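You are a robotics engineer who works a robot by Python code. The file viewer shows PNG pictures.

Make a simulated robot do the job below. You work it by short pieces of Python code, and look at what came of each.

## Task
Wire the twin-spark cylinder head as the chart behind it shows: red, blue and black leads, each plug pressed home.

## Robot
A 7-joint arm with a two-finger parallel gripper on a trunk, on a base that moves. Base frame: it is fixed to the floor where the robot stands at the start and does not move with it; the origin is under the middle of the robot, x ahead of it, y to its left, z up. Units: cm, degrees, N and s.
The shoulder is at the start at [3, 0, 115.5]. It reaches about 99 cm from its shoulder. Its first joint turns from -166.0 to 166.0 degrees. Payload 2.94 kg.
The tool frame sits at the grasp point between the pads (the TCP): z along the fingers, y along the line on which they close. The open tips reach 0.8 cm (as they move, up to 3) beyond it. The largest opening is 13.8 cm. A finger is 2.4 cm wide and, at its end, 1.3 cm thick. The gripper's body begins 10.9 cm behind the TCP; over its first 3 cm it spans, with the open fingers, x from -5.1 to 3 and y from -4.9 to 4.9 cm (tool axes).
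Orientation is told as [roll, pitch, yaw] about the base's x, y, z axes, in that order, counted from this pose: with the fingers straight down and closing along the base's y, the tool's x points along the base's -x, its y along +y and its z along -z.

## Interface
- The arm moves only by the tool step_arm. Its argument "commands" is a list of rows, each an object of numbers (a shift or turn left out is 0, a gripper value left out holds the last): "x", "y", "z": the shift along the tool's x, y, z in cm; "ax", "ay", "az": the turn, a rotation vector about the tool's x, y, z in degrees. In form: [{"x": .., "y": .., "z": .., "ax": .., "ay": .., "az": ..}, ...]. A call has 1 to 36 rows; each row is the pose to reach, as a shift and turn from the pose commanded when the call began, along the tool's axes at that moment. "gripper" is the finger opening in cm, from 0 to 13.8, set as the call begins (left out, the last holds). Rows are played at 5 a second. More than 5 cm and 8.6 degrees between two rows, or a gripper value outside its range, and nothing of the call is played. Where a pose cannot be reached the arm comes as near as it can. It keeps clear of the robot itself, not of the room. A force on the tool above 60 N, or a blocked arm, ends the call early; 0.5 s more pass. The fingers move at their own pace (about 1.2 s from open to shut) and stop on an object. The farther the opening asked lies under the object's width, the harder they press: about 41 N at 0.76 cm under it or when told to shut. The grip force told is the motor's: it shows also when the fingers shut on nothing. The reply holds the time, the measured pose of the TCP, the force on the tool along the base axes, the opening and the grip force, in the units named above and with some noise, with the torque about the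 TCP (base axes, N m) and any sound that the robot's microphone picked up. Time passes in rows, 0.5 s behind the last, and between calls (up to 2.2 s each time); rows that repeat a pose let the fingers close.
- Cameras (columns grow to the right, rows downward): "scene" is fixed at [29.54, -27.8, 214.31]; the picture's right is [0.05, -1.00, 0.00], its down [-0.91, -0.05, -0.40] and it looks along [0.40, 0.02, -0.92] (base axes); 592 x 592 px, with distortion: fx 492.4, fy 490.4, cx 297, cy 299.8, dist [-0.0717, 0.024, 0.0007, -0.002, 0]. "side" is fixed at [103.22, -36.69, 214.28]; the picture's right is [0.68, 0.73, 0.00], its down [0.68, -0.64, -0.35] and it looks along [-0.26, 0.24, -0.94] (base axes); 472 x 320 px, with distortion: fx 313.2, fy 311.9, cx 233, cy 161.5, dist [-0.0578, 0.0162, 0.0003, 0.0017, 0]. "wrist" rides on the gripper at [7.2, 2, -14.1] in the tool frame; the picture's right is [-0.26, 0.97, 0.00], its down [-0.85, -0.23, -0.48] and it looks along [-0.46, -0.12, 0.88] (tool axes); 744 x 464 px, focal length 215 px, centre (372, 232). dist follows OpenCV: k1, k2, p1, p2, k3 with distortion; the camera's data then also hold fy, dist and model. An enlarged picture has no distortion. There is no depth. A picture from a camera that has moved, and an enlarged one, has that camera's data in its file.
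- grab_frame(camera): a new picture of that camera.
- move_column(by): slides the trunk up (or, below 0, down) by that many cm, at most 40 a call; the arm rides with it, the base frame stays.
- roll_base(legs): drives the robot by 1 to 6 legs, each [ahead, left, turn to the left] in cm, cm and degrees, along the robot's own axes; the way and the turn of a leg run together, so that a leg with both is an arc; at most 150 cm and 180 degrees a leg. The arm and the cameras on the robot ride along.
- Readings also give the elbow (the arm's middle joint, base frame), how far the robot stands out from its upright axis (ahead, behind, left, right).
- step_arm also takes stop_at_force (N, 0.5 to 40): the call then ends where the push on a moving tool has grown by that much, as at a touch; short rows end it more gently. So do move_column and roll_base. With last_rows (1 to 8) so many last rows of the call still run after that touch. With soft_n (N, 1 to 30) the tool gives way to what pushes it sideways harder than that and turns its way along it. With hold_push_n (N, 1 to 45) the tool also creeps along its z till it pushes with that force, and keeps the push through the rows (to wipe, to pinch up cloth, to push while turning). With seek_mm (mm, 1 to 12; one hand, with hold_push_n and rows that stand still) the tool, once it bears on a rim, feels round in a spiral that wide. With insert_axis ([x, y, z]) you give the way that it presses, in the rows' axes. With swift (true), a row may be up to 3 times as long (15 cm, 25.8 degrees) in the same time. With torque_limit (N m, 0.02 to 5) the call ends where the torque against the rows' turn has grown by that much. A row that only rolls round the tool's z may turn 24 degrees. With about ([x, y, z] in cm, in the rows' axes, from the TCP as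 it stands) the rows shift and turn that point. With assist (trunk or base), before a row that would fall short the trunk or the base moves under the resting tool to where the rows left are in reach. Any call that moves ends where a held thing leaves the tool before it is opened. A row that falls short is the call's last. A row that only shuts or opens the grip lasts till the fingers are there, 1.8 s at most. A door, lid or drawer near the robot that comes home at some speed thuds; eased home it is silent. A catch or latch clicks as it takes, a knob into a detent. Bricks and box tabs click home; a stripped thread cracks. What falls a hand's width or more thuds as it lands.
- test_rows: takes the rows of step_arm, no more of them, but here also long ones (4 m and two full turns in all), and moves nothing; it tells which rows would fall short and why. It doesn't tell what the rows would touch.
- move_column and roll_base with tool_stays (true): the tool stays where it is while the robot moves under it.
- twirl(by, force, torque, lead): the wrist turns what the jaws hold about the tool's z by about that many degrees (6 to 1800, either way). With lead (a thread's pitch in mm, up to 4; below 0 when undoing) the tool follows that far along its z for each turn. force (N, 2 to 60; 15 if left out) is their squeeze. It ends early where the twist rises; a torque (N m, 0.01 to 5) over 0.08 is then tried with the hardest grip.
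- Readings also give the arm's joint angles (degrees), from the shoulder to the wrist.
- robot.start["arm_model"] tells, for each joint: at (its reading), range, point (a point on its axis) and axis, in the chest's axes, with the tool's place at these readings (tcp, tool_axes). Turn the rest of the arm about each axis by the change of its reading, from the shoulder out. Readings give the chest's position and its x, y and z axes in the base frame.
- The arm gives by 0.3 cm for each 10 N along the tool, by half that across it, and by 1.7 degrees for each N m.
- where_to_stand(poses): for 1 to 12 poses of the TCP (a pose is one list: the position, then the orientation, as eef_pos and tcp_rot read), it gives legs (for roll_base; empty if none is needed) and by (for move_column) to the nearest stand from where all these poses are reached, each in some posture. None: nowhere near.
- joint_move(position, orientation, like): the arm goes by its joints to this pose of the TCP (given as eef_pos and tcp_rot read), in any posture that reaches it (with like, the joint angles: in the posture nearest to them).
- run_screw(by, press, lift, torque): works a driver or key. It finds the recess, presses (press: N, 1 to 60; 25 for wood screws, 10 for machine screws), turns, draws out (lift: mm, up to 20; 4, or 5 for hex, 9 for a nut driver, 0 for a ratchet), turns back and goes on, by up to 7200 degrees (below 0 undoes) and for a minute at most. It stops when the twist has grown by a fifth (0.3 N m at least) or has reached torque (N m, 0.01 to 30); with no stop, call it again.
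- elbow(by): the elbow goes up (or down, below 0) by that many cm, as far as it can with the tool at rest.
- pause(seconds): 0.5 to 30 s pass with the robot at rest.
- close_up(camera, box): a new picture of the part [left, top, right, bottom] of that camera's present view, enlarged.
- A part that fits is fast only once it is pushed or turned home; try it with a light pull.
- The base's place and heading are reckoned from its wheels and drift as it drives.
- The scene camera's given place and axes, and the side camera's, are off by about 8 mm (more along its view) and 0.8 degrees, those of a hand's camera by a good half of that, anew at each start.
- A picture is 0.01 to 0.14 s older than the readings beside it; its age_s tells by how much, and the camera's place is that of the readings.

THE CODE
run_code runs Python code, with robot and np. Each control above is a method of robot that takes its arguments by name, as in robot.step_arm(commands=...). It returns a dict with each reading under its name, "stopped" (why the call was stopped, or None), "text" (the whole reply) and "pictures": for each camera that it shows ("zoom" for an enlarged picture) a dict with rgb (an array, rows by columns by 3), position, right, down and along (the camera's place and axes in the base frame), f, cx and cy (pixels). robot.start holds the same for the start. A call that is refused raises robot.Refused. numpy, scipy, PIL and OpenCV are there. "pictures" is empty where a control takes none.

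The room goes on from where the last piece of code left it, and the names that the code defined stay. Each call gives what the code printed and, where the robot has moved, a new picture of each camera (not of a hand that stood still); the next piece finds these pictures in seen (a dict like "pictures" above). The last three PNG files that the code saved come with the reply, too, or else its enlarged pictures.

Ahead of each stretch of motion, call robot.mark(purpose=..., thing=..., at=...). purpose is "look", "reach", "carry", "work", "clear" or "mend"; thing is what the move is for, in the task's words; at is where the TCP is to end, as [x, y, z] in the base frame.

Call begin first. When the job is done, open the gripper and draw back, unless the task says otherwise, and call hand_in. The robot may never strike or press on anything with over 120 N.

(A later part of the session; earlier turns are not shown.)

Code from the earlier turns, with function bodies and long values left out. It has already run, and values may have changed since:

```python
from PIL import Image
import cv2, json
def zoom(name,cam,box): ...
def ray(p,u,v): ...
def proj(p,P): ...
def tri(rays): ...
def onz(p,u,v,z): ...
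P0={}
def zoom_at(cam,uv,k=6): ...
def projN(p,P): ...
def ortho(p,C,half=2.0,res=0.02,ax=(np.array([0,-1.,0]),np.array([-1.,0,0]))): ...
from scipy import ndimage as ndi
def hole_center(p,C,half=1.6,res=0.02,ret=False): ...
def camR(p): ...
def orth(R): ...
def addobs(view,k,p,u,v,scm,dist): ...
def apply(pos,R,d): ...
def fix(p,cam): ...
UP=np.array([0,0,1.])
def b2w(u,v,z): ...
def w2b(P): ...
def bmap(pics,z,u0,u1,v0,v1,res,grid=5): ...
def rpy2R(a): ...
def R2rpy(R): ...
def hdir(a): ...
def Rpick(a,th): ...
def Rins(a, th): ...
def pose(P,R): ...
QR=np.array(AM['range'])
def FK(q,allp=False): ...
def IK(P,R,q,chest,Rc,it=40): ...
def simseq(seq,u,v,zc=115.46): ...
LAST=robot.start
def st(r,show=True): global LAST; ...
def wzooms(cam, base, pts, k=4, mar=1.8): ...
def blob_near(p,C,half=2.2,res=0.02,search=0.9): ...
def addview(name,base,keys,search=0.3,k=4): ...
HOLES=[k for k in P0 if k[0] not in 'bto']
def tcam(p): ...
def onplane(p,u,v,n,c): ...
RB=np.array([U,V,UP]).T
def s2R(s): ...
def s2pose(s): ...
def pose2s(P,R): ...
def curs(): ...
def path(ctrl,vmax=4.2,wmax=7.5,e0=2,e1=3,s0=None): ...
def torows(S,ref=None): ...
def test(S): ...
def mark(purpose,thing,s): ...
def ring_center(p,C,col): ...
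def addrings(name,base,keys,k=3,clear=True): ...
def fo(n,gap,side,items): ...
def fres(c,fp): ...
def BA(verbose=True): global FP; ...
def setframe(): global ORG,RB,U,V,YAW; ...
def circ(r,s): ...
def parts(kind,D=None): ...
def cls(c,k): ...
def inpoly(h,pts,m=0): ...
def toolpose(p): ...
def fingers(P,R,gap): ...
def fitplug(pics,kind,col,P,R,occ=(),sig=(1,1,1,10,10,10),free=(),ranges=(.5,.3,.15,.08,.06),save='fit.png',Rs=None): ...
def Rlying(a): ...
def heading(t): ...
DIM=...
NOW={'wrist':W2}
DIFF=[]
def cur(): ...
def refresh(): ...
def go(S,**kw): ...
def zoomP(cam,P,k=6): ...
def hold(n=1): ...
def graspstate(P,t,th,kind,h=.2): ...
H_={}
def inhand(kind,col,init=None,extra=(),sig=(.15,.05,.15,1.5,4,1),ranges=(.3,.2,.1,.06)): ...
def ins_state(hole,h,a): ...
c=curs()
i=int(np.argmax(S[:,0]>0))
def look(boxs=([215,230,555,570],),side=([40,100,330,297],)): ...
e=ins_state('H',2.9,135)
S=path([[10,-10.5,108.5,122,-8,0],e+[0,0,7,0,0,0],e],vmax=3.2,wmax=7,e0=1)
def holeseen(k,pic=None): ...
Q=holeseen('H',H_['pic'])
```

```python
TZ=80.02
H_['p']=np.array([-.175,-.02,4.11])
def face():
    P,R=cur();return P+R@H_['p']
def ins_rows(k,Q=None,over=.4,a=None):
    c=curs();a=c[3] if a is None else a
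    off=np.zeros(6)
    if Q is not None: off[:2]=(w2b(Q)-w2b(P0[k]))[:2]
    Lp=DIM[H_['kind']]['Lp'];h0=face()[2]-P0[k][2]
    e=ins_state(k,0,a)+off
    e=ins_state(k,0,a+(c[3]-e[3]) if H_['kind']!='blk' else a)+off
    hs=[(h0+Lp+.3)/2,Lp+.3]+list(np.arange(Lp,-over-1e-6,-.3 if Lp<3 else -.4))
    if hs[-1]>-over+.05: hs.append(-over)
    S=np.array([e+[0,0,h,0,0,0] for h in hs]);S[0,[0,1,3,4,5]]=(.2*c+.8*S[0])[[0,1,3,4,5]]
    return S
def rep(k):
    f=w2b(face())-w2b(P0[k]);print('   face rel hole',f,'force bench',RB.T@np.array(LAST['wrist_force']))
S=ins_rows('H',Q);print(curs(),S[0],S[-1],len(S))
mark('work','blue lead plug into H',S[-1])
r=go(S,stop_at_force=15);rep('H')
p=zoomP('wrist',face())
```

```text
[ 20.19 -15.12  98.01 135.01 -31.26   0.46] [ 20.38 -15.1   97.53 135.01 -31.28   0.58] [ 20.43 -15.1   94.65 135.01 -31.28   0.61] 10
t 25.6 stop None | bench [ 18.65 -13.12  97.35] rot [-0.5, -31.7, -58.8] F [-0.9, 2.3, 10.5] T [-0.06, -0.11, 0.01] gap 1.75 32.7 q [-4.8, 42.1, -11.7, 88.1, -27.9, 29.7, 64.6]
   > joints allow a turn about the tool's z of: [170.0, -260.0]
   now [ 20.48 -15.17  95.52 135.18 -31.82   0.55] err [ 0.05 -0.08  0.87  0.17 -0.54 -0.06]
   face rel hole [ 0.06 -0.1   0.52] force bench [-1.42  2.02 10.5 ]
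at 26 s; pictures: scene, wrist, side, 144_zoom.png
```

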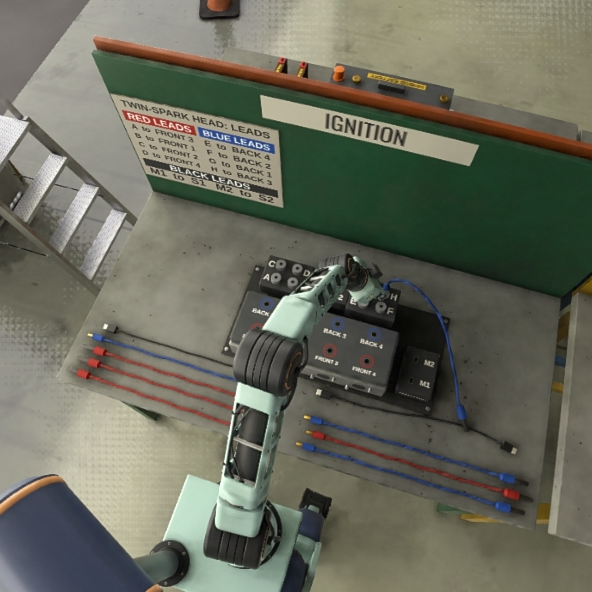

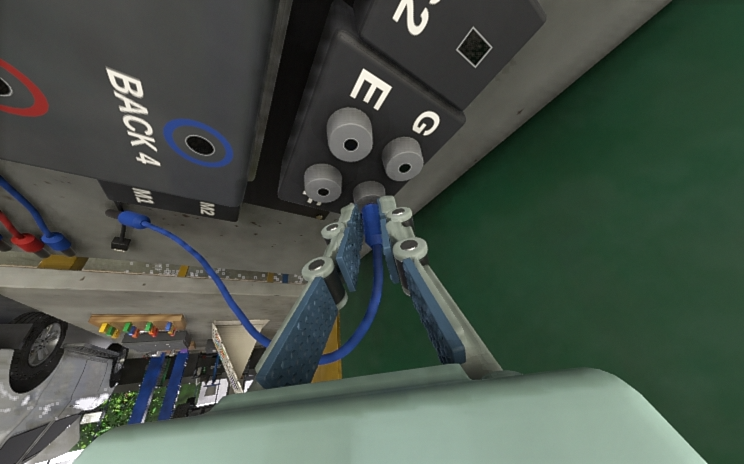

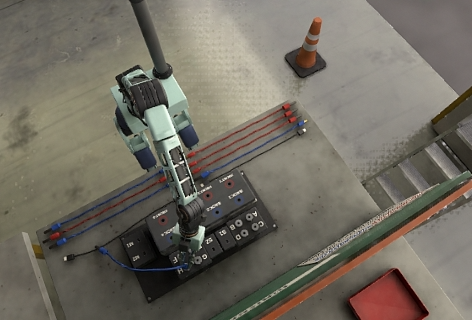

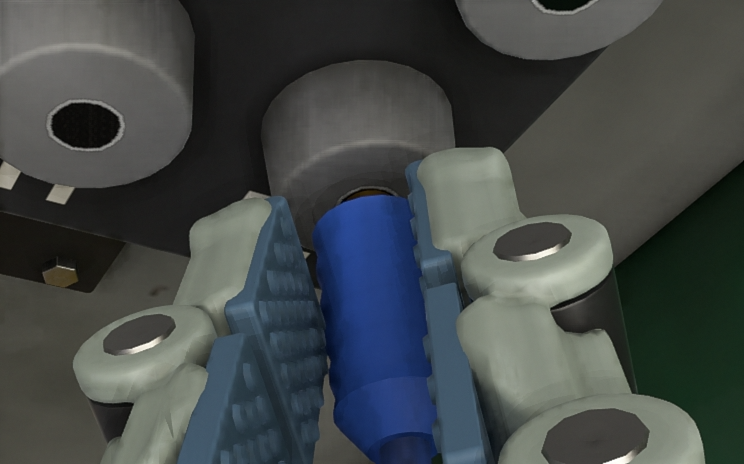

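```python
def rel(dzs): c=curs();return np.array([c+[0,0,d,0,0,0] for d in dzs])
r=go(rel([-.3,-.6,-.9,-1.2,-1.2,-1.2]),stop_at_force=20);rep('H')
p=zoomP('wrist',face())
```

```text
t 26.9 stop None | bench [ 18.73 -13.24  96.81] rot [-0.4, -32.4, -58.9] F [-5.9, 2.8, 22.0] T [-0.3, -0.12, -0.04] gap 1.75 31.9 q [-5.6, 42.9, -12.8, 88.3, -28.4, 28.5, 65.8]
   > mean force: [-4.95, 3.53, 22.03]
   > joints allow a turn about the tool's z of: [170.0, -260.0]
   > heard: snap
   now [ 20.32 -15.07  94.9  135.02 -32.4    0.44] err [-0.16  0.11  0.58 -0.16 -0.58 -0.11]
   face rel hole [-0.08 -0.   -0.1 ] force bench [-6.4   1.31 22.  ]
at 27 s; pictures: scene, wrist, side, 148_zoom.png
```

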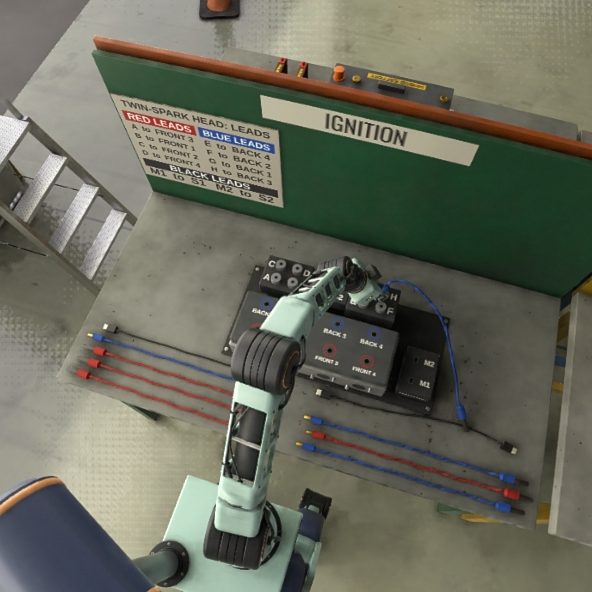

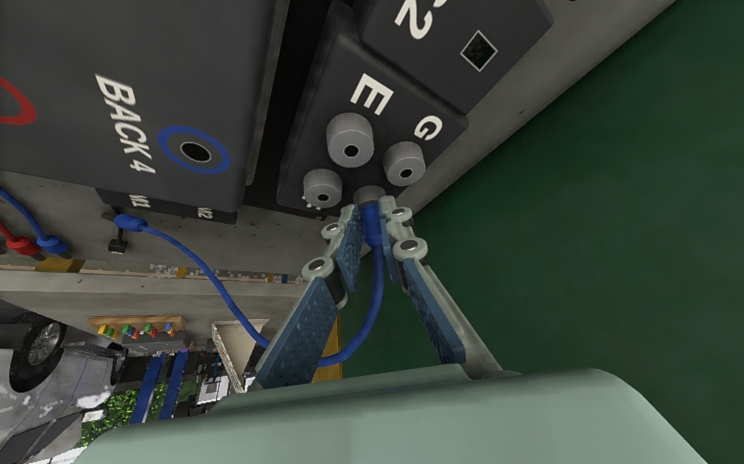

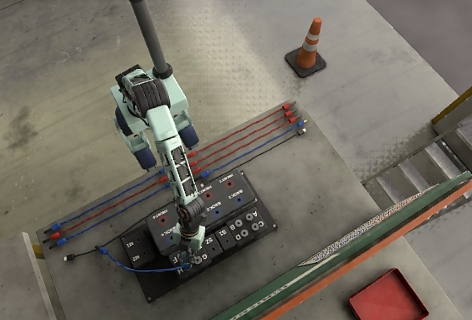

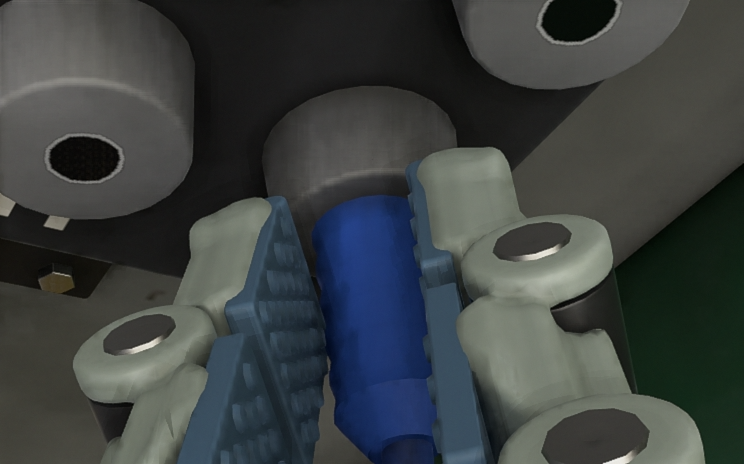

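```python
r=go(rel([.8,1.5,1.9,1.9,1.9]));rep('H')
```

```text
t 28.0 stop None | bench [ 18.56 -13.26  97.02] rot [-0.8, -30.6, -58.7] F [0.5, 2.6, -11.5] T [0.31, 0.09, 0.02] gap 1.75 32.4 q [-3.6, 42.4, -10.6, 87.2, -26.8, 30.9, 62.9]
   > mean force: [0.64, 2.06, -9.02]
   > joints allow a turn about the tool's z of: [170.0, -260.0]
   now [ 20.44 -15.15  94.92 135.18 -30.47   0.84] err [ 0.12 -0.09 -1.88  0.17  1.93  0.4 ]
   face rel hole [-0.   -0.06 -0.07] force bench [ -0.13   2.64 -11.5 ]
at 28 s; pictures: scene, wrist, side
```

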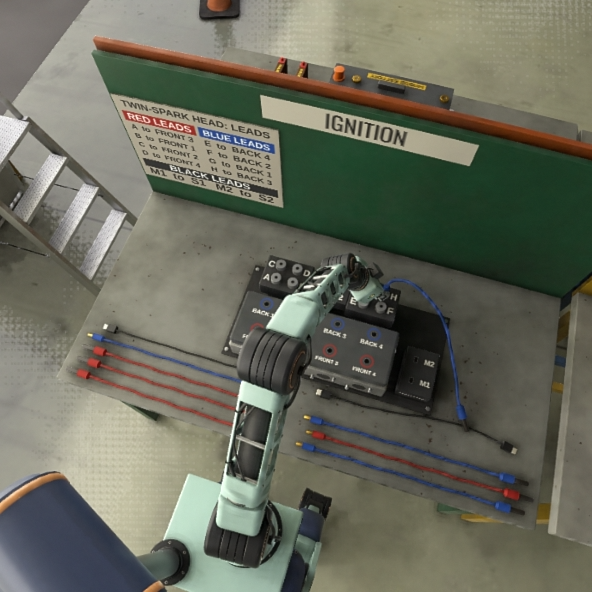

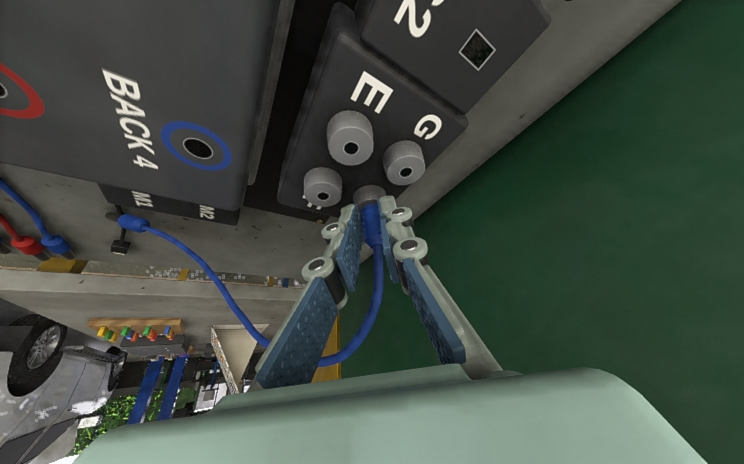

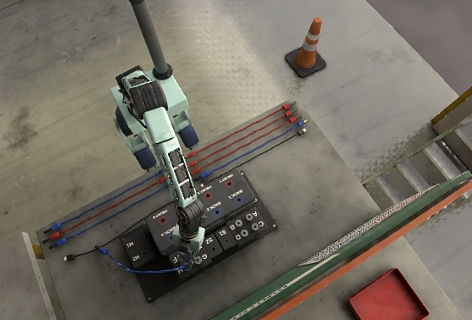

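```python
import matplotlib;matplotlib.use('Agg')
```

```text
Traceback (most recent call last):
  File "code32", line 2, in <module>
    import matplotlib;matplotlib.use('Agg')
    ^^^^^^^^^^^^^^^^^
ModuleNotFoundError: No module named 'matplotlib'
at 28 s; pictures: none, as the robot has not moved
```

```python
def snap(cam,box): return fix(robot.close_up(camera=cam,box=list(box))['pictures']['zoom'],cam)
def cloud(pics,col,zr=(80,125),step=3,need=None):
    ms=[ndi.binary_erosion(cls(p['rgb'],col),iterations=1) for p in pics]
    dt=ndi.distance_transform_edt(ms[0]);sk=(dt>=ndi.maximum_filter(dt,3)-.3)&(dt>1)
    ys,xs=np.nonzero(sk);ys,xs=ys[::step],xs[::step];p=pics[0]
    d=((xs-p['cx'])/p['f'])[:,None]*p['right']+((ys-p['cy'])/p['f'])[:,None]*p['down']+p['along']
    zs=np.arange(*zr,.25);G=p['position']+d[:,None]*((zs[None]-p['position'][2])/d[:,2:])[...,None]
    ok=np.ones(G.shape[:2],bool)
    for q,m in zip(pics[1:],ms[1:]):
        uv=projN(q,G).round().astype(int);ins=(uv[...,0]>=0)&(uv[...,1]>=0)&(uv[...,0]<m.shape[1])&(uv[...,1]<m.shape[0])
        ok&=ins&m[uv[...,1].clip(0,m.shape[0]-1),uv[...,0].clip(0,m.shape[1]-1)]
    return w2b(G[ok])
def plot3(sets,name='c.png',lines=(),sc=7):
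    Wd=int(130*sc);im=np.full((int(118*sc),Wd,3),255,np.uint8)
    def top(p): return (int((65-p[1])*sc),int((42-p[0])*sc))
    def fr(p): return (int((65-p[1])*sc),int((72+(125-p[2]))*sc))
    for v in range(-60,61,10): cv2.line(im,top([42,v]),fr([0,v,80]),(225,225,225));cv2.putText(im,str(v),top([40,v]),0,.4,(0,0,0))
    for u in range(-20,41,10): cv2.line(im,top([u,65]),top([u,-65]),(225,225,225));cv2.putText(im,str(u),top([u,65]),0,.4,(0,0,0))
    for z in range(80,126,10): cv2.line(im,fr([0,65,z]),fr([0,-65,z]),(225,225,225));cv2.putText(im,str(z),fr([0,65,z]),0,.4,(0,0,0))
    cv2.rectangle(im,top([10.5,21]),top([-4.7,-21]),(120,120,120));cv2.rectangle(im,fr([0,21,92.5]),fr([0,-21,80]),(120,120,120))
    for k in HOLES: cv2.circle(im,top(w2b(P0[k])),4,(0,0,0));cv2.putText(im,k,tuple(np.add(top(w2b(P0[k])),(5,12))),0,.35,(0,0,0))
    for pts,c in sets:
        for p in pts: cv2.circle(im,top(p),1,c,-1);cv2.circle(im,fr(p),1,c,-1)
    for pts,c in lines:
        for f in(top,fr): cv2.polylines(im,[np.array([f(p) for p in pts],np.int32)],False,c,2,cv2.LINE_AA)
    Image.fromarray(im).save(name)
p1=snap('scene',[340,260,530,450]);p2=snap('side',[60,200,220,308])
C1=cloud([p1,p2],'b',step=2)
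plot3([(C1,(0,0,255))])
Image.fromarray(p1['rgb']).save('a.png');Image.fromarray(p2['rgb']).save('b.png')
```

```text
at 28 s; pictures: c.png, a.png, b.png
```

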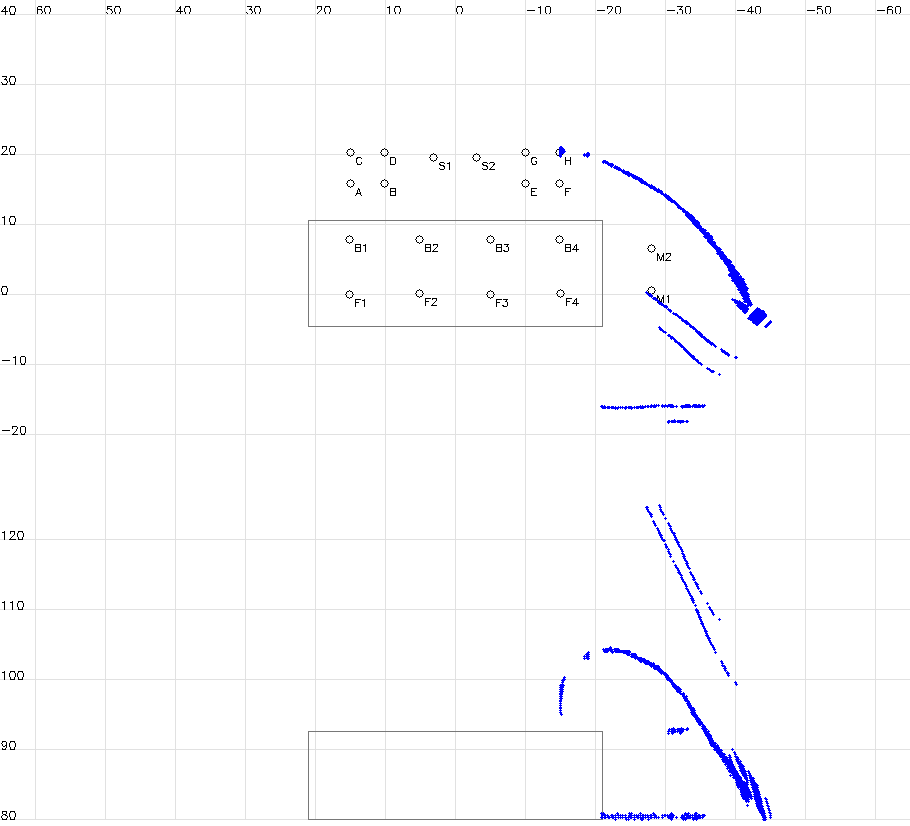

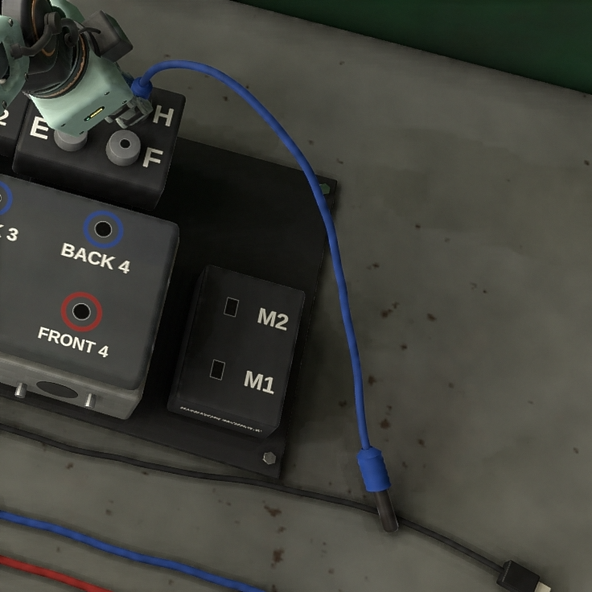

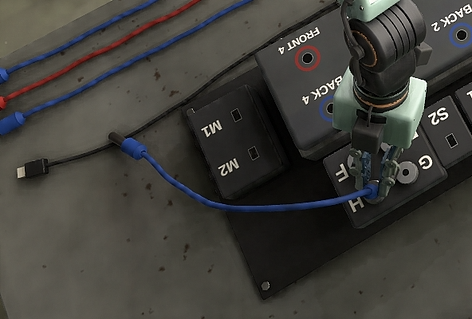

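```python
def Rplug(a,pitch):
    t=np.cos(np.radians(pitch))*hdir(a)-np.sin(np.radians(pitch))*UP;y=np.cross(hdir(a),UP);return np.array([np.cross(y,t),y,t]).T
def locate(kind,col,u,v,z,a,pitch=0,cams=('scene','side'),sig=(1.5,1,1,15,20,1),ranges=(.8,.5,.3,.15,.1),occ=None):
    P=b2w(u,v,z);pics=[zoomP(c,P) for c in cams]
    o=fitplug(pics,kind,col,P,Rplug(a,pitch),sig=sig,ranges=ranges,occ=fingers(*cur(),LAST['finger_gap']) if 'wrist' in cams else ())
    t=o[1][:,2];print('face',w2b(o[0]),'heading %.1f pitch %.1f'%(heading(t),-np.degrees(np.arcsin(t[2]))),'tip',w2b(o[0]+t*DIM[kind]['Lp']))
    return o
f_,e_=tri([ray(p1,377,488),ray(p2,125,143)]);t_,e2=tri([ray(p1,390,529),ray(p2,110,134)]);print(w2b(f_),e_,w2b(t_),e2)
ob=locate('boot','b',*w2b(f_),heading(t_-f_),15,cams=('scene','side','wrist'))
def chest(): return np.array(LAST['chest position']),np.array(LAST['chest axes']).T
def simpath(S,show=False,dz=0):
    q=np.array(LAST['joint angles']);c,Rc=chest();w=0;mq=99
    for s in S:
        P,R=s2pose(s);q,e1,e2,el=IK(P,R,q,c+dz*UP,Rc);w=max(w,e1+e2/3);mq=min(mq,np.minimum(q-QR[:,0],QR[:,1]-q).min())
    print('  ik end',q.round(0),'worst err %.1f'%w,'min margin %.0f'%mq,'elbow',w2b(el).round(0))
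a=heading(ob[1][:,2])
for th in(20,30,40):
    for da in (0,15):
        g=graspstate(ob[0],hdir(a+da),th,'boot');S=path([[10,-20,115,180,0,0],g+[0,0,20,0,0,0],g]);print(th,da,end='');simpath(S)
```

```text
[ -4.73 -44.13  82.68] [0.11594546856903679, 0.11594546856904109] [ -7.5  -46.17  81.05] [0.06539660226910181, 0.06539660226912823]
fit boot n 505 med px 0.54 dx [-0.6  -0.28 -0.05 -0.26 -9.76  2.1 ] sd [0.   0.   0.01 0.19 0.05 2.15] {}
face [ -4.4  -44.23  82.11] heading 216.3 pitch 24.8 tip [ -7.28 -46.34  80.47]
20 0  ik end [ 43.  65.  13.  63. -35.  64. -54.] worst err 0.0 min margin 35 elbow [-21. -22. 127.]
20 15  ik end [ 44.  61.  14.  73. -41.  55. -62.] worst err 0.0 min margin 36 elbow [-22. -22. 130.]
30 0  ik end [ 37.  70.  10.  56. -39.  72. -50.] worst err 0.0 min margin 27 elbow [-18. -20. 124.]
30 15  ik end [ 37.  63.  10.  71. -47.  60. -54.] worst err 0.0 min margin 30 elbow [-19. -20. 128.]
40 0  ik end [ 31.  77.   7.  46. -43.  81. -49.] worst err 0.0 min margin 19 elbow [-16. -18. 120.]
40 15  ik end [ 31.  67.   7.  67. -51.  66. -49.] worst err 0.0 min margin 24 elbow [-17. -17. 126.]
at 28 s; pictures: fit.png
```

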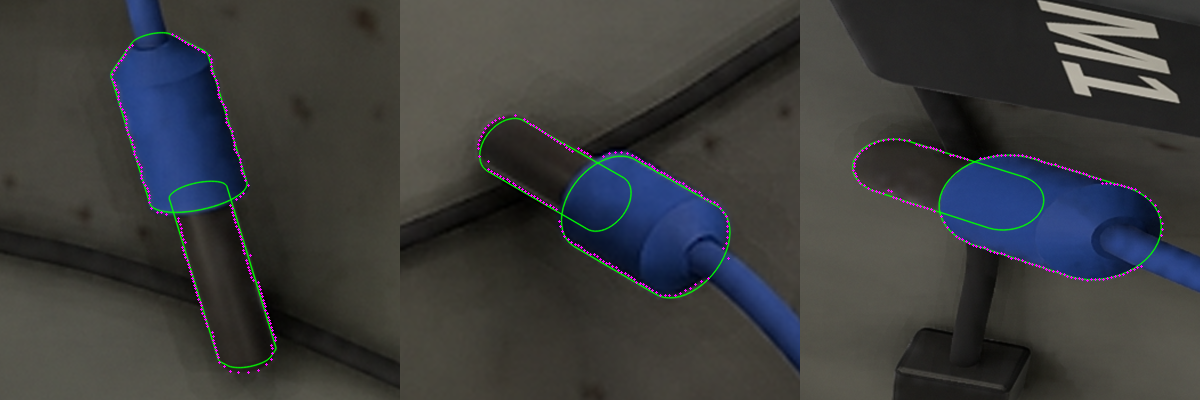

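```python
S_ins=ins_rows('H',Q)[-1]
REF=np.array([20.43,-15.1,94.65+.7,135.01,-31.28,.61])
def path(ctrl,vmax=4.0,wmax=7.5,e0=2,e1=3,s0=None,_p=path): return _p(ctrl,vmax,wmax,e0,e1,REF if s0 is None else s0)
def go(S,contact=False,**kw):
    global REF
    assert len(S)<=36,len(S)
    r=st(robot.step_arm(commands=torows(S,s2pose(REF)),**kw));refresh()
    c=curs();print('   now',c,'err',c-S[-1])
    if r['stopped']: REF=c.copy()
    elif contact: REF=np.array(S[-1])
    else: REF=c.copy()
    return r
def hold(n=1): return np.array([REF]*n)
def rel(dzs): return np.array([REF+[0,0,d,0,0,0] for d in dzs])
def along(s,dx,dy,dz): return np.r_[s[:3]+RB.T@s2R(s)@[dx,dy,dz],s[3:]]
def grasp_for(o,th,d=None,da=0,zmin=.08,gapf=.4):
    P,t=o[0],o[1][:,2];a=heading(t)+da;pit=-np.degrees(np.arcsin(t[2]))
    n=Rplug(heading(t),pit)[:,0];K=P-t*(2.4*np.cos(np.radians(th))+gapf)
    dmax=(K[2]-TZ-zmin)/n[2];d=min(dmax,d or 1.0);K=w2b(K-d*n);print('grasp depth %.2f'%d)
    return np.array([*K,a,th-pit,0])
g=grasp_for(ob,55,.9);print(g)
n0=REF-[0,0,.35,0,0,0]
hv=along(g,0,0,-3)+[0,0,3,0,0,0]
S=np.vstack([[n0,n0],path([along(n0,0,0,-8),[4,-16,109,160,-10,0],[-3,-40,104,210,25,0],hv+[0,0,5,0,0,0],hv],s0=n0)]);print(S[::2]);simpath(S)
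mark('clear','blue lead plug in H',S[6])
r=go(S[:7],gripper=3.2) if False else None
```

```text
grasp depth 0.90
[ -2.8  -43.05  82.04 216.25  30.24   0.  ]
[[ 20.43 -15.1   95.   135.01 -31.28   0.61]
 [ 19.93 -14.66  96.08 135.12 -31.19   0.61]
 [ 16.26 -13.69 100.99 139.13 -27.83   0.52]
 [ 10.83 -15.37 104.75 149.62 -19.26   0.32]
 [  6.6  -18.62 106.29 160.89 -10.4    0.17]
 [  3.42 -22.86 106.63 172.36  -1.78   0.07]
 [  1.05 -27.75 105.97 183.97   6.68   0.02]
 [ -0.69 -33.04 104.15 195.65  15.05   0.  ]
 [ -1.75 -38.37 100.19 207.28  23.42   0.  ]
 [ -1.76 -41.59  93.33 214.78  29.07   0.  ]
 [ -1.59 -42.15  88.59 216.21  30.21   0.  ]]
  ik end [ 34.  63.   6.  56. -34.  76. -54.] worst err 0.0 min margin 28 elbow [-18. -18. 128.]
at 28 s; pictures: none, as the robot has not moved
```

```python
def release(thing,gap,back=6,up=0,dz=-.3):
    n0=REF+[0,0,dz,0,0,0]
    S=np.vstack([[n0,n0],path([along(n0,0,0,-back)+[0,0,up,0,0,0]],s0=n0,vmax=2.5,e0=1,e1=1)])
    mark('clear',thing,S[-1]);return go(S,gripper=gap)
release('blue lead plug in H',3.2)
S=path([[10,-11,107,148,-20,0],[2,-20,109,170,-3,0],[-3,-40,104,210,25,0],hv+[0,0,5,0,0,0],hv],e0=1)
mark('reach','blue lead boot',hv);go(S)
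t=ob[1][:,2]
ob=locate('boot','b',*w2b(ob[0]),heading(t),25,cams=('wrist','side','scene'),ranges=(.5,.3,.15,.1))
```

```text
t 29.8 stop None | bench [ 16.42 -11.13 102.07] rot [-0.5, -31.1, -58.8] F [0.2, 0.1, -0.5] T [0.03, -0.02, 0.01] gap 3.24 0.0 q [-7.0, 34.8, -11.6, 91.8, -27.0, 34.1, 63.8]
   > joints allow a turn about the tool's z of: [170.0, -260.0]
   now [ 18.24 -12.87 100.07 135.08 -31.13   0.52] err [-0.03 -0.02 -0.11  0.07  0.15 -0.09]
t 33.8 stop None | bench [ -1.07 -41.84  91.16] rot [-0.1, 30.3, 22.4] F [-0.3, 0.5, -0.2] T [-0.01, 0.01, 0.01] gap 3.24 0.1 q [32.2, 63.6, 2.6, 55.3, -30.9, 76.3, -55.3]
   > joints allow a turn about the tool's z of: [250.0, -120.0]
   now [ -1.47 -42.28  87.85 216.09  30.25   0.09] err [ 0.11 -0.12  0.22 -0.16  0.01  0.09]
fit boot n 358 med px 0.63 dx [-0.33 -0.15  0.2  -0.53  2.65  0.79] sd [0.01 0.   0.01 0.07 0.2  1.42] {}
face [ -4.35 -44.37  81.72] heading 215.7 pitch 22.4 tip [ -7.31 -46.49  80.23]
at 34 s; pictures: scene, wrist, side, fit.png
```

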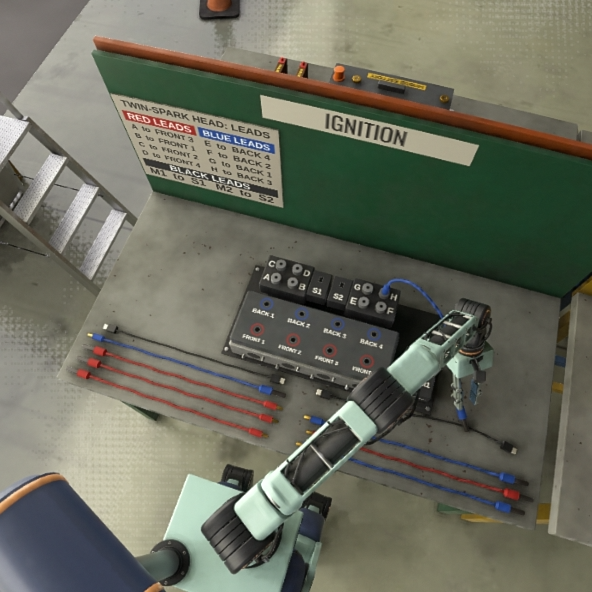

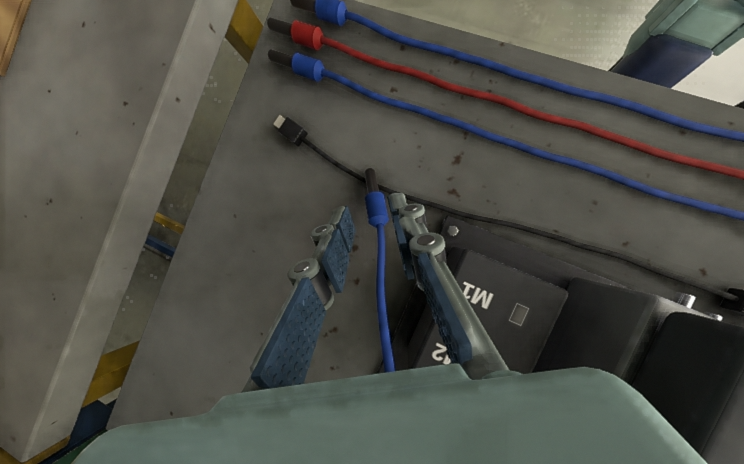

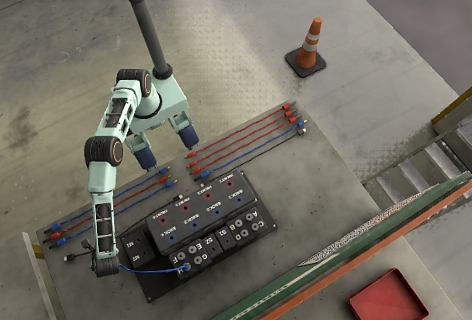

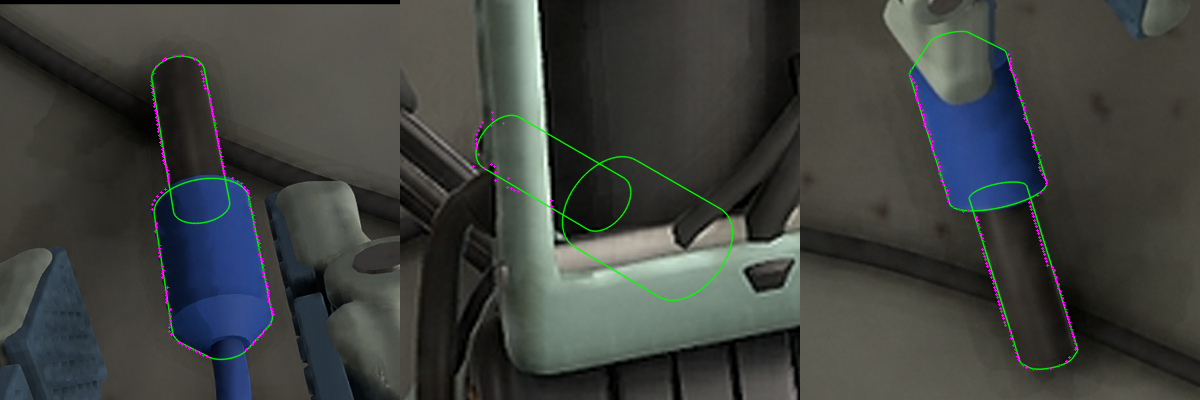

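```python
ob=locate('boot','b',-4.4,-44.23,82.11,216,24.8,cams=('wrist',),ranges=(.4,.25,.12,.08),sig=(.2,.3,.3,3,2,1))
g=grasp_for(ob,55,.95);print(g)
S=path([g+[0,0,2,0,0,0]+np.r_[along(g,0,0,-1)-g],g],vmax=1.8,e0=1,e1=2)
mark('reach','blue lead boot',g)
go(S)
go(hold(2),gripper=1.0)
o=inhand('boot','b',init=ob[:2],sig=(.3,.15,.3,3,5,1))
```

```text
fit boot n 150 med px 0.50 dx [ 0.16 -0.1  -0.11  0.04  0.23 -1.98] sd [0.06 0.01 0.04 0.07 0.33 1.97] {}
face [ -4.31 -44.29  82.3 ] heading 216.1 pitch 24.6 tip [ -7.2  -46.39  80.67]
grasp depth 0.95
[ -2.69 -43.11  82.18 216.05  30.43   0.  ]
t 35.3 stop None | bench [ -2.28 -42.76  85.21] rot [0.0, 30.7, 22.3] F [-0.8, 0.6, 0.5] T [0.01, 0.01, -0.01] gap 3.24 0.0 q [32.8, 68.6, 1.6, 55.5, -31.5, 71.4, -53.8]
   > joints allow a turn about the tool's z of: [250.0, -130.0]
   now [ -2.67 -43.19  82.2  216.32  30.68  -0.13] err [ 0.02 -0.09  0.02  0.27  0.25 -0.13]
t 36.2 stop None | bench [ -2.34 -42.81  85.29] rot [0.1, 30.6, 22.3] F [-0.8, -0.2, -0.1] T [0.02, -0.01, 0.0] gap 2.21 40.9 q [32.8, 68.5, 1.6, 55.6, -31.5, 71.4, -53.9]
   > mean force: [-0.16, -0.02, -0.09]
   > joints allow a turn about the tool's z of: [250.0, -130.0]
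   now [ -2.76 -43.12  82.23 216.23  30.76  -0.22] err [-0.09  0.08  0.03 -0.09  0.07 -0.08]
fit boot n 92 med px 0.34 dx [ 0.03  0.07  0.01 -1.26 -0.18 -0.08] sd [0.01 0.   0.03 0.69 0.41 0.98] {}
in hand [0.56 0.04 3.92] tip [2.78 0.11 7.16] theta 55.5 side 1.0 | world face [ -4.38 -44.25  82.31] tip [ -7.31 -46.3   80.67]
at 36 s; pictures: scene, wrist, side, fit.png
```

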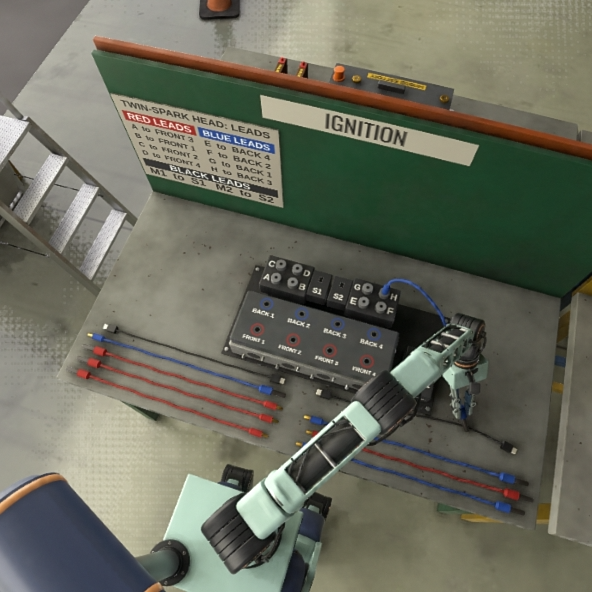

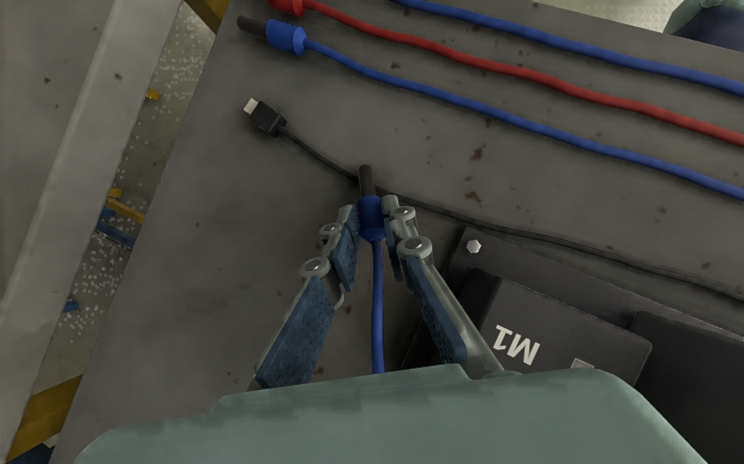

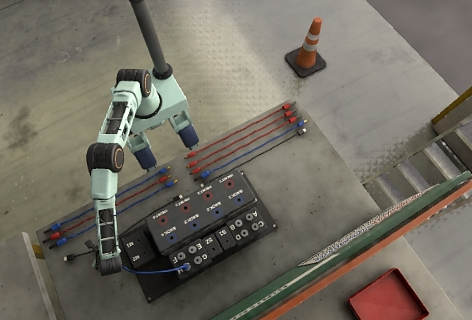

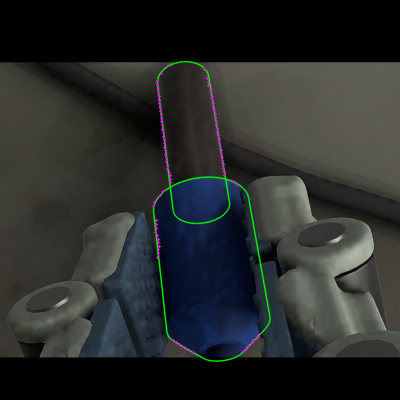

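```python
e=ins_state('B3',3.93+1.2,145);c=REF.copy()
S=path([c+[0,0,10,0,-5,0],[-3,-34,104,205,-5,0],[1,-14,108,170,-33,0],e+[0,0,6,0,0,0],e],vmax=3.4,wmax=7);print(S[::2]);simpath(S)
mark('carry','blue lead boot to BACK 3',e);go(S)
o=inhand('boot','b')
Q=holeseen('B3')
_=look(boxs=([250,220,450,420],),side=([110,180,290,302],))
```

```text
[[ -2.76 -43.1   83.31 216.21  30.16  -0.22]
 [ -2.77 -42.38  88.72 215.3   25.57  -0.2 ]
 [ -2.74 -39.9   94.77 212.02  16.38  -0.15]
 [ -2.53 -35.74  99.64 206.16   4.62  -0.09]
 [ -2.01 -30.76 102.99 198.54  -6.54  -0.04]
 [ -1.03 -25.21 105.22 189.21 -16.28   0.01]
 [  0.56 -19.38 106.42 178.37 -24.28   0.13]
 [  2.94 -13.76 106.65 166.49 -29.98   0.38]
 [  6.03  -8.76 105.54 154.35 -33.29   0.8 ]
 [  8.3   -5.81 101.81 146.46 -34.44   1.14]
 [  8.54  -5.53  99.4  145.67 -34.5    1.18]]
  ik end [  1.  21.   9. 119. -65.  29.  97.] worst err 0.0 min margin 22 elbow [-31.   1. 148.]
t 40.8 stop None | bench [  6.32  -3.93 101.03] rot [-1.2, -34.8, -47.8] F [0.3, 0.1, -0.3] T [-0.01, 0.01, -0.01] gap 2.21 40.8 q [-5.0, 20.2, 2.3, 119.9, -63.1, 26.8, 95.9]
   > joints allow a turn about the tool's z of: [190.0, -270.0]
   now [  8.46  -5.47  99.38 146.06 -34.9    1.17] err [-0.08  0.06 -0.02  0.4  -0.39 -0.01]
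fit boot n 84 med px 0.57 dx [ 0.01 -0.02  0.08 -0.18  0.78 -0.05] sd [0.01 0.01 0.04 0.65 0.39 0.91] {}
in hand [0.57 0.02 4.01] tip [2.84 0.09 7.21] theta 54.7 side 1.1 | world face [ 7.75 -5.   97.53] tip [ 7.74 -4.97 93.6 ]
hole B3 seen [ 8.32 -5.91 92.5 ] map [ 7.81 -5.   92.5 ] dia 2.72
at 41 s; pictures: scene, wrist, side, fit.png
```

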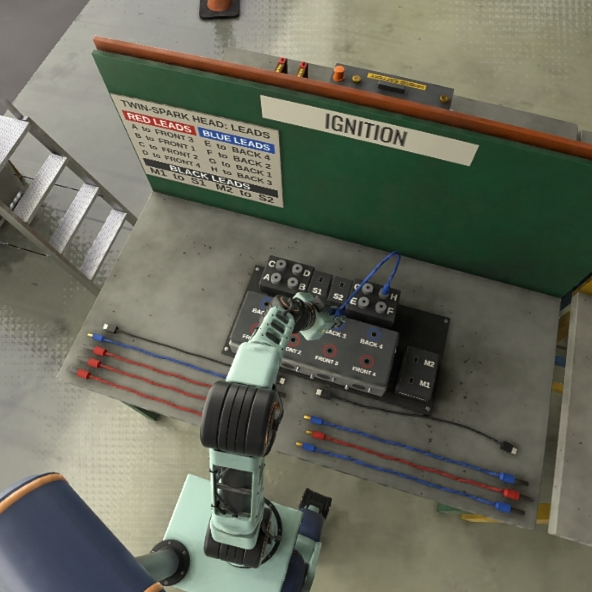

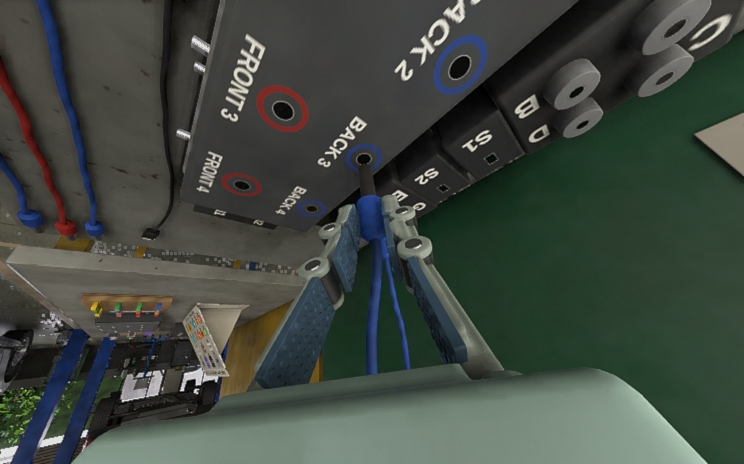

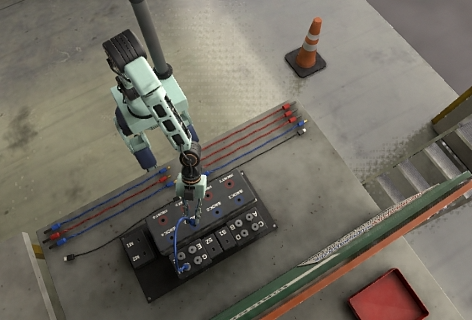

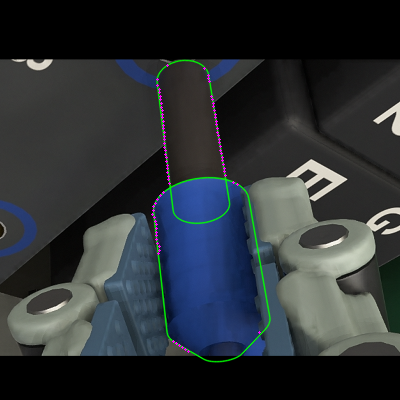

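```python
def holeseen(k,pic=None):
    pic=pic or zoomP('wrist',P0[k])
    if len(k)==2 and k[0] in 'BF':
        Q,rad,e=ring_center(pic,P0[k],'r' if k[0]=='F' else 'b');ok=e<.03 and abs(rad-1.5)<.05;info='rad %.2f e %.3f'%(rad,e)
    else:
        Q,a=hole_center(pic,P0[k]);Q,a=hole_center(pic,Q);dia=2*np.sqrt(a/np.pi);ok=abs(dia/(0.865 if len(k)==1 else 1.3)-1)<.05;info='dia %.2f'%dia
    ok=ok and np.linalg.norm(Q-P0[k])<.4
    print('hole',k,'seen-map',(w2b(Q)-w2b(P0[k]))[:2],info,'' if ok else 'REJECTED');return Q if ok else P0[k]
Q=holeseen('B3');holeseen('F3');holeseen('B2')
H_['p']=np.array([.565,.03,3.97])
def ins_rows(k,Q=None,over=1.4):
    c=REF;off=np.zeros(6)
    if Q is not None: off[:2]=(w2b(Q)-w2b(P0[k]))[:2]
    Lp=DIM[H_['kind']]['Lp'];h0=face()[2]-P0[k][2]
    a=c[3] if H_['kind']!='blk' else H_['a']
    e=ins_state(k,0,a);e=ins_state(k,0,a+(a-e[3]) if H_['kind']!='blk' else a)+off
    hs=[(h0+Lp+.3)/2,Lp+.3]+list(np.linspace(Lp,-over,int(np.ceil((Lp+over)/.45))+1))
    S=np.array([e+[0,0,h,0,0,0] for h in hs]);S[0,[0,1,3,4,5]]=(.2*c+.8*S[0])[[0,1,3,4,5]]
    return S
S=ins_rows('B3',Q);print(REF,S[-1],len(S))
mark('work','blue lead boot into BACK 3',S[-1]+[0,0,1.4,0,0,0])
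r=go(S,contact=True,stop_at_force=27);rep('B3')
p=zoomP('wrist',face())
```

```text
hole B3 seen-map [-0.07  0.13] rad 1.53 e 0.004 
hole F3 seen-map [-0.02  0.14] rad 1.53 e 0.003 
hole B2 seen-map [-0.08  0.05] rad 1.53 e 0.003 
[  8.46  -5.47  99.38 146.06 -34.9    1.17] [  8.44  -5.36  92.93 146.06 -35.28   1.33] 15
t 44.6 stop stopped in row 15: the force on the tool changed by as much as was asked; the commanded pose now lies on the row's line, as far along as the tool got | bench [ 6.28 -3.83 95.99] rot [-1.3, -36.2, -48.2] F [-2.6, 0.8, 3.4] T [0.02, 0.05, -0.02] gap 2.21 40.8 q [-11.8, 27.0, -4.6, 121.6, -79.9, 22.9, 116.6]
   > joints allow a turn about the tool's z of: [190.0, -290.0]
   > heard: snap
   > stopped in row 15: the force on the tool changed by as much as was asked; the commanded pose now lies on the row's line, as far along as the tool got
   now [  8.44  -5.41  94.35 145.62 -36.18   1.46] err [ 0.   -0.04  1.43 -0.45 -0.9   0.13]
   face rel hole [-0.05  0.07  0.01] force bench [-2.72  0.16  3.4 ]
at 45 s; pictures: scene, wrist, side, 181_zoom.png, 182_zoom.png, 185_zoom.png
```

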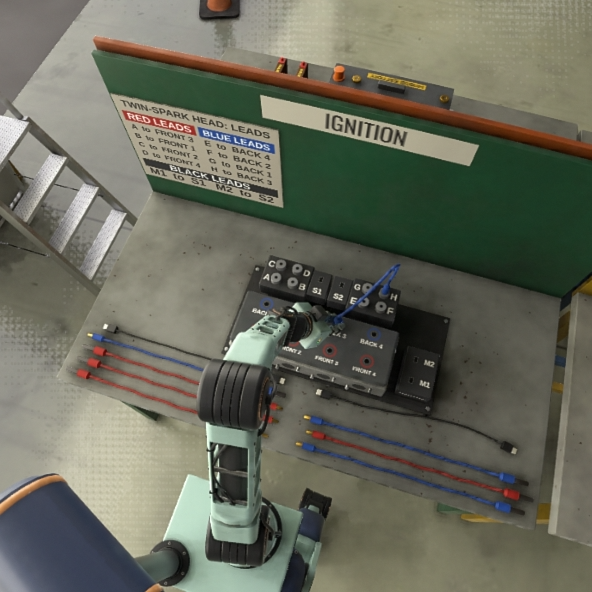

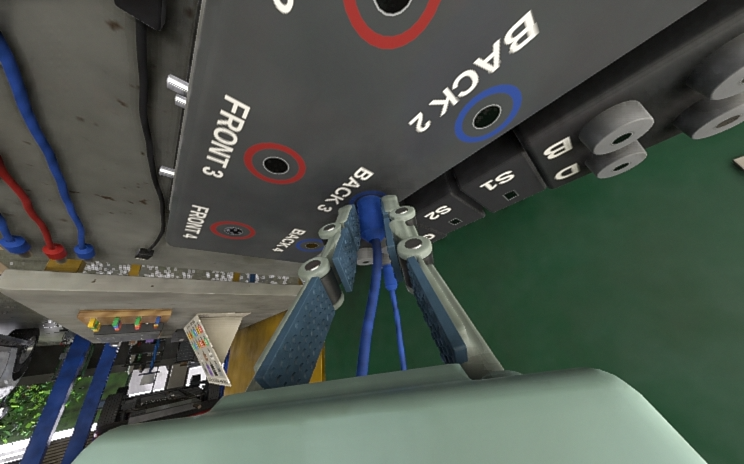

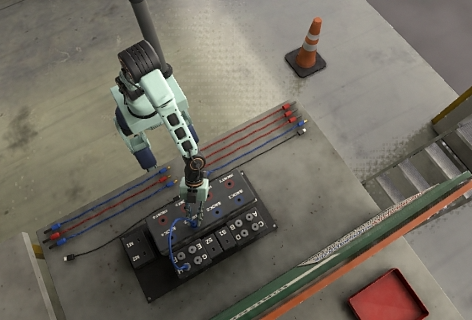

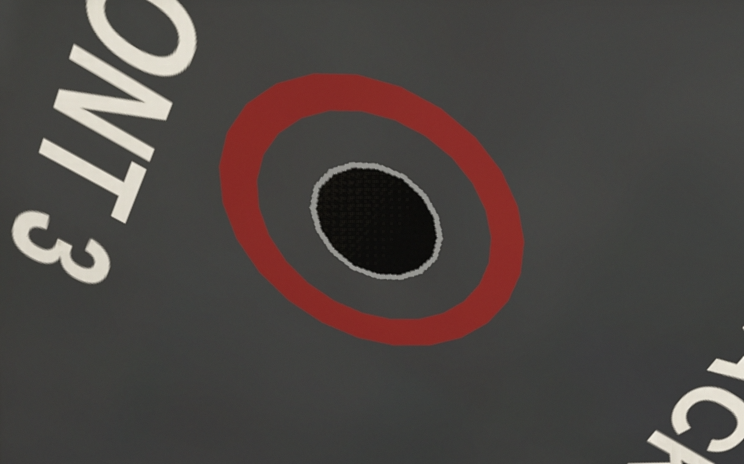

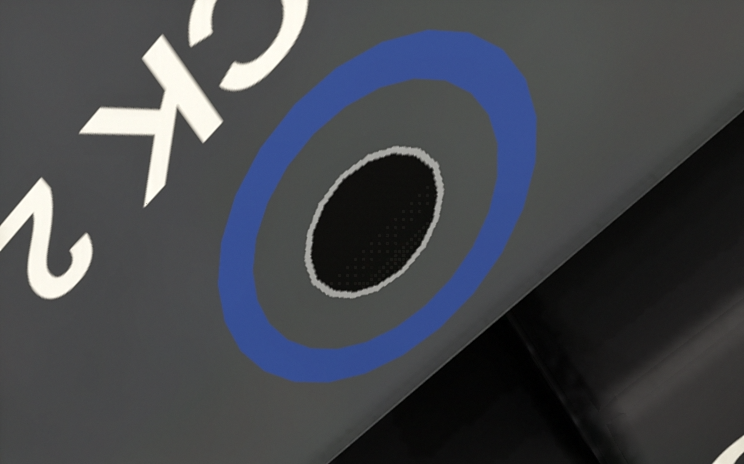

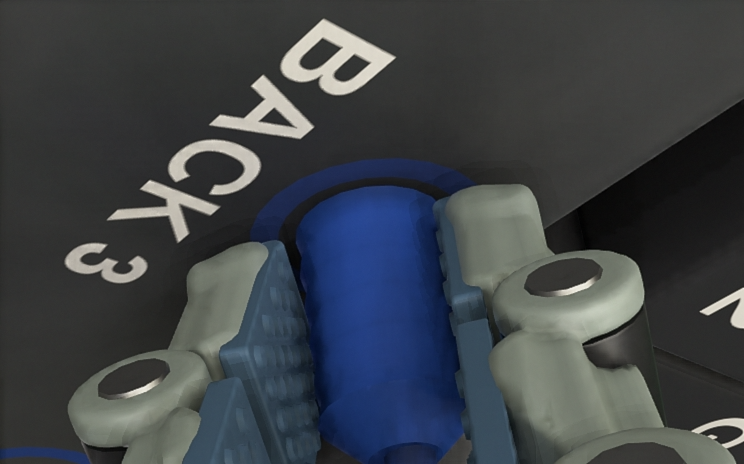

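```python
def pull(k,thing,kN=19.,want=5.):
    fz=LAST['wrist_force'][2];z0=face()[2];d=(fz+want)/kN
    S=rel([d*.6,d,d,d]);mark('work',thing,S[-1]);r=go(S,contact=True);rep(k)
    ok=r['wrist_force'][2]<-2.5 and face()[2]-z0<.2 and face()[2]-P0[k][2]<.25
    print('   HOLDS' if ok else '   CHECK!',round(face()[2]-z0,2));return ok
if pull('B3','blue lead boot in BACK 3'):
    release('blue lead boot in BACK 3',2.7,back=7,dz=-.2)
p1=snap('scene',[280,230,430,380]);p2=snap('side',[120,190,260,285])
C1=cloud([p1,p2],'b',zr=(93,125),step=1)
plot3([(C1,(0,0,255))])
Image.fromarray(p1['rgb']).save('a.png');Image.fromarray(p2['rgb']).save('b.png')
```

```text
t 45.5 stop None | bench [ 6.31 -3.86 96.01] rot [-1.2, -35.7, -48.3] F [-2.8, 1.9, -6.8] T [0.23, 0.19, -0.03] gap 2.21 41.1 q [-11.3, 26.8, -4.3, 121.5, -78.7, 22.7, 115.2]
   > mean force: [-2.23, 1.77, -6.32]
   > joints allow a turn about the tool's z of: [190.0, -290.0]
   now [  8.41  -5.51  94.27 145.58 -35.84   1.31] err [-0.03 -0.1  -0.53 -0.04  0.34 -0.15]
   face rel hole [-0.09 -0.02 -0.07] force bench [-3.17  1.18 -6.8 ]
   HOLDS -0.08
t 47.8 stop None | bench [  3.23  -1.07 101.74] rot [-1.6, -36.1, -48.1] F [-0.1, 0.0, 0.8] T [0.0, -0.01, -0.01] gap 2.8 0.1 q [-12.1, 16.7, 0.4, 125.0, -66.2, 29.5, 104.2]
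   > joints allow a turn about the tool's z of: [70.0, -280.0]
   now [  5.56  -2.79  99.87 145.93 -36.21   1.7 ] err [ 0.43  0.13 -0.37  0.31 -0.03  0.24]
at 48 s; pictures: scene, wrist, side, c.png, a.png, b.png
```

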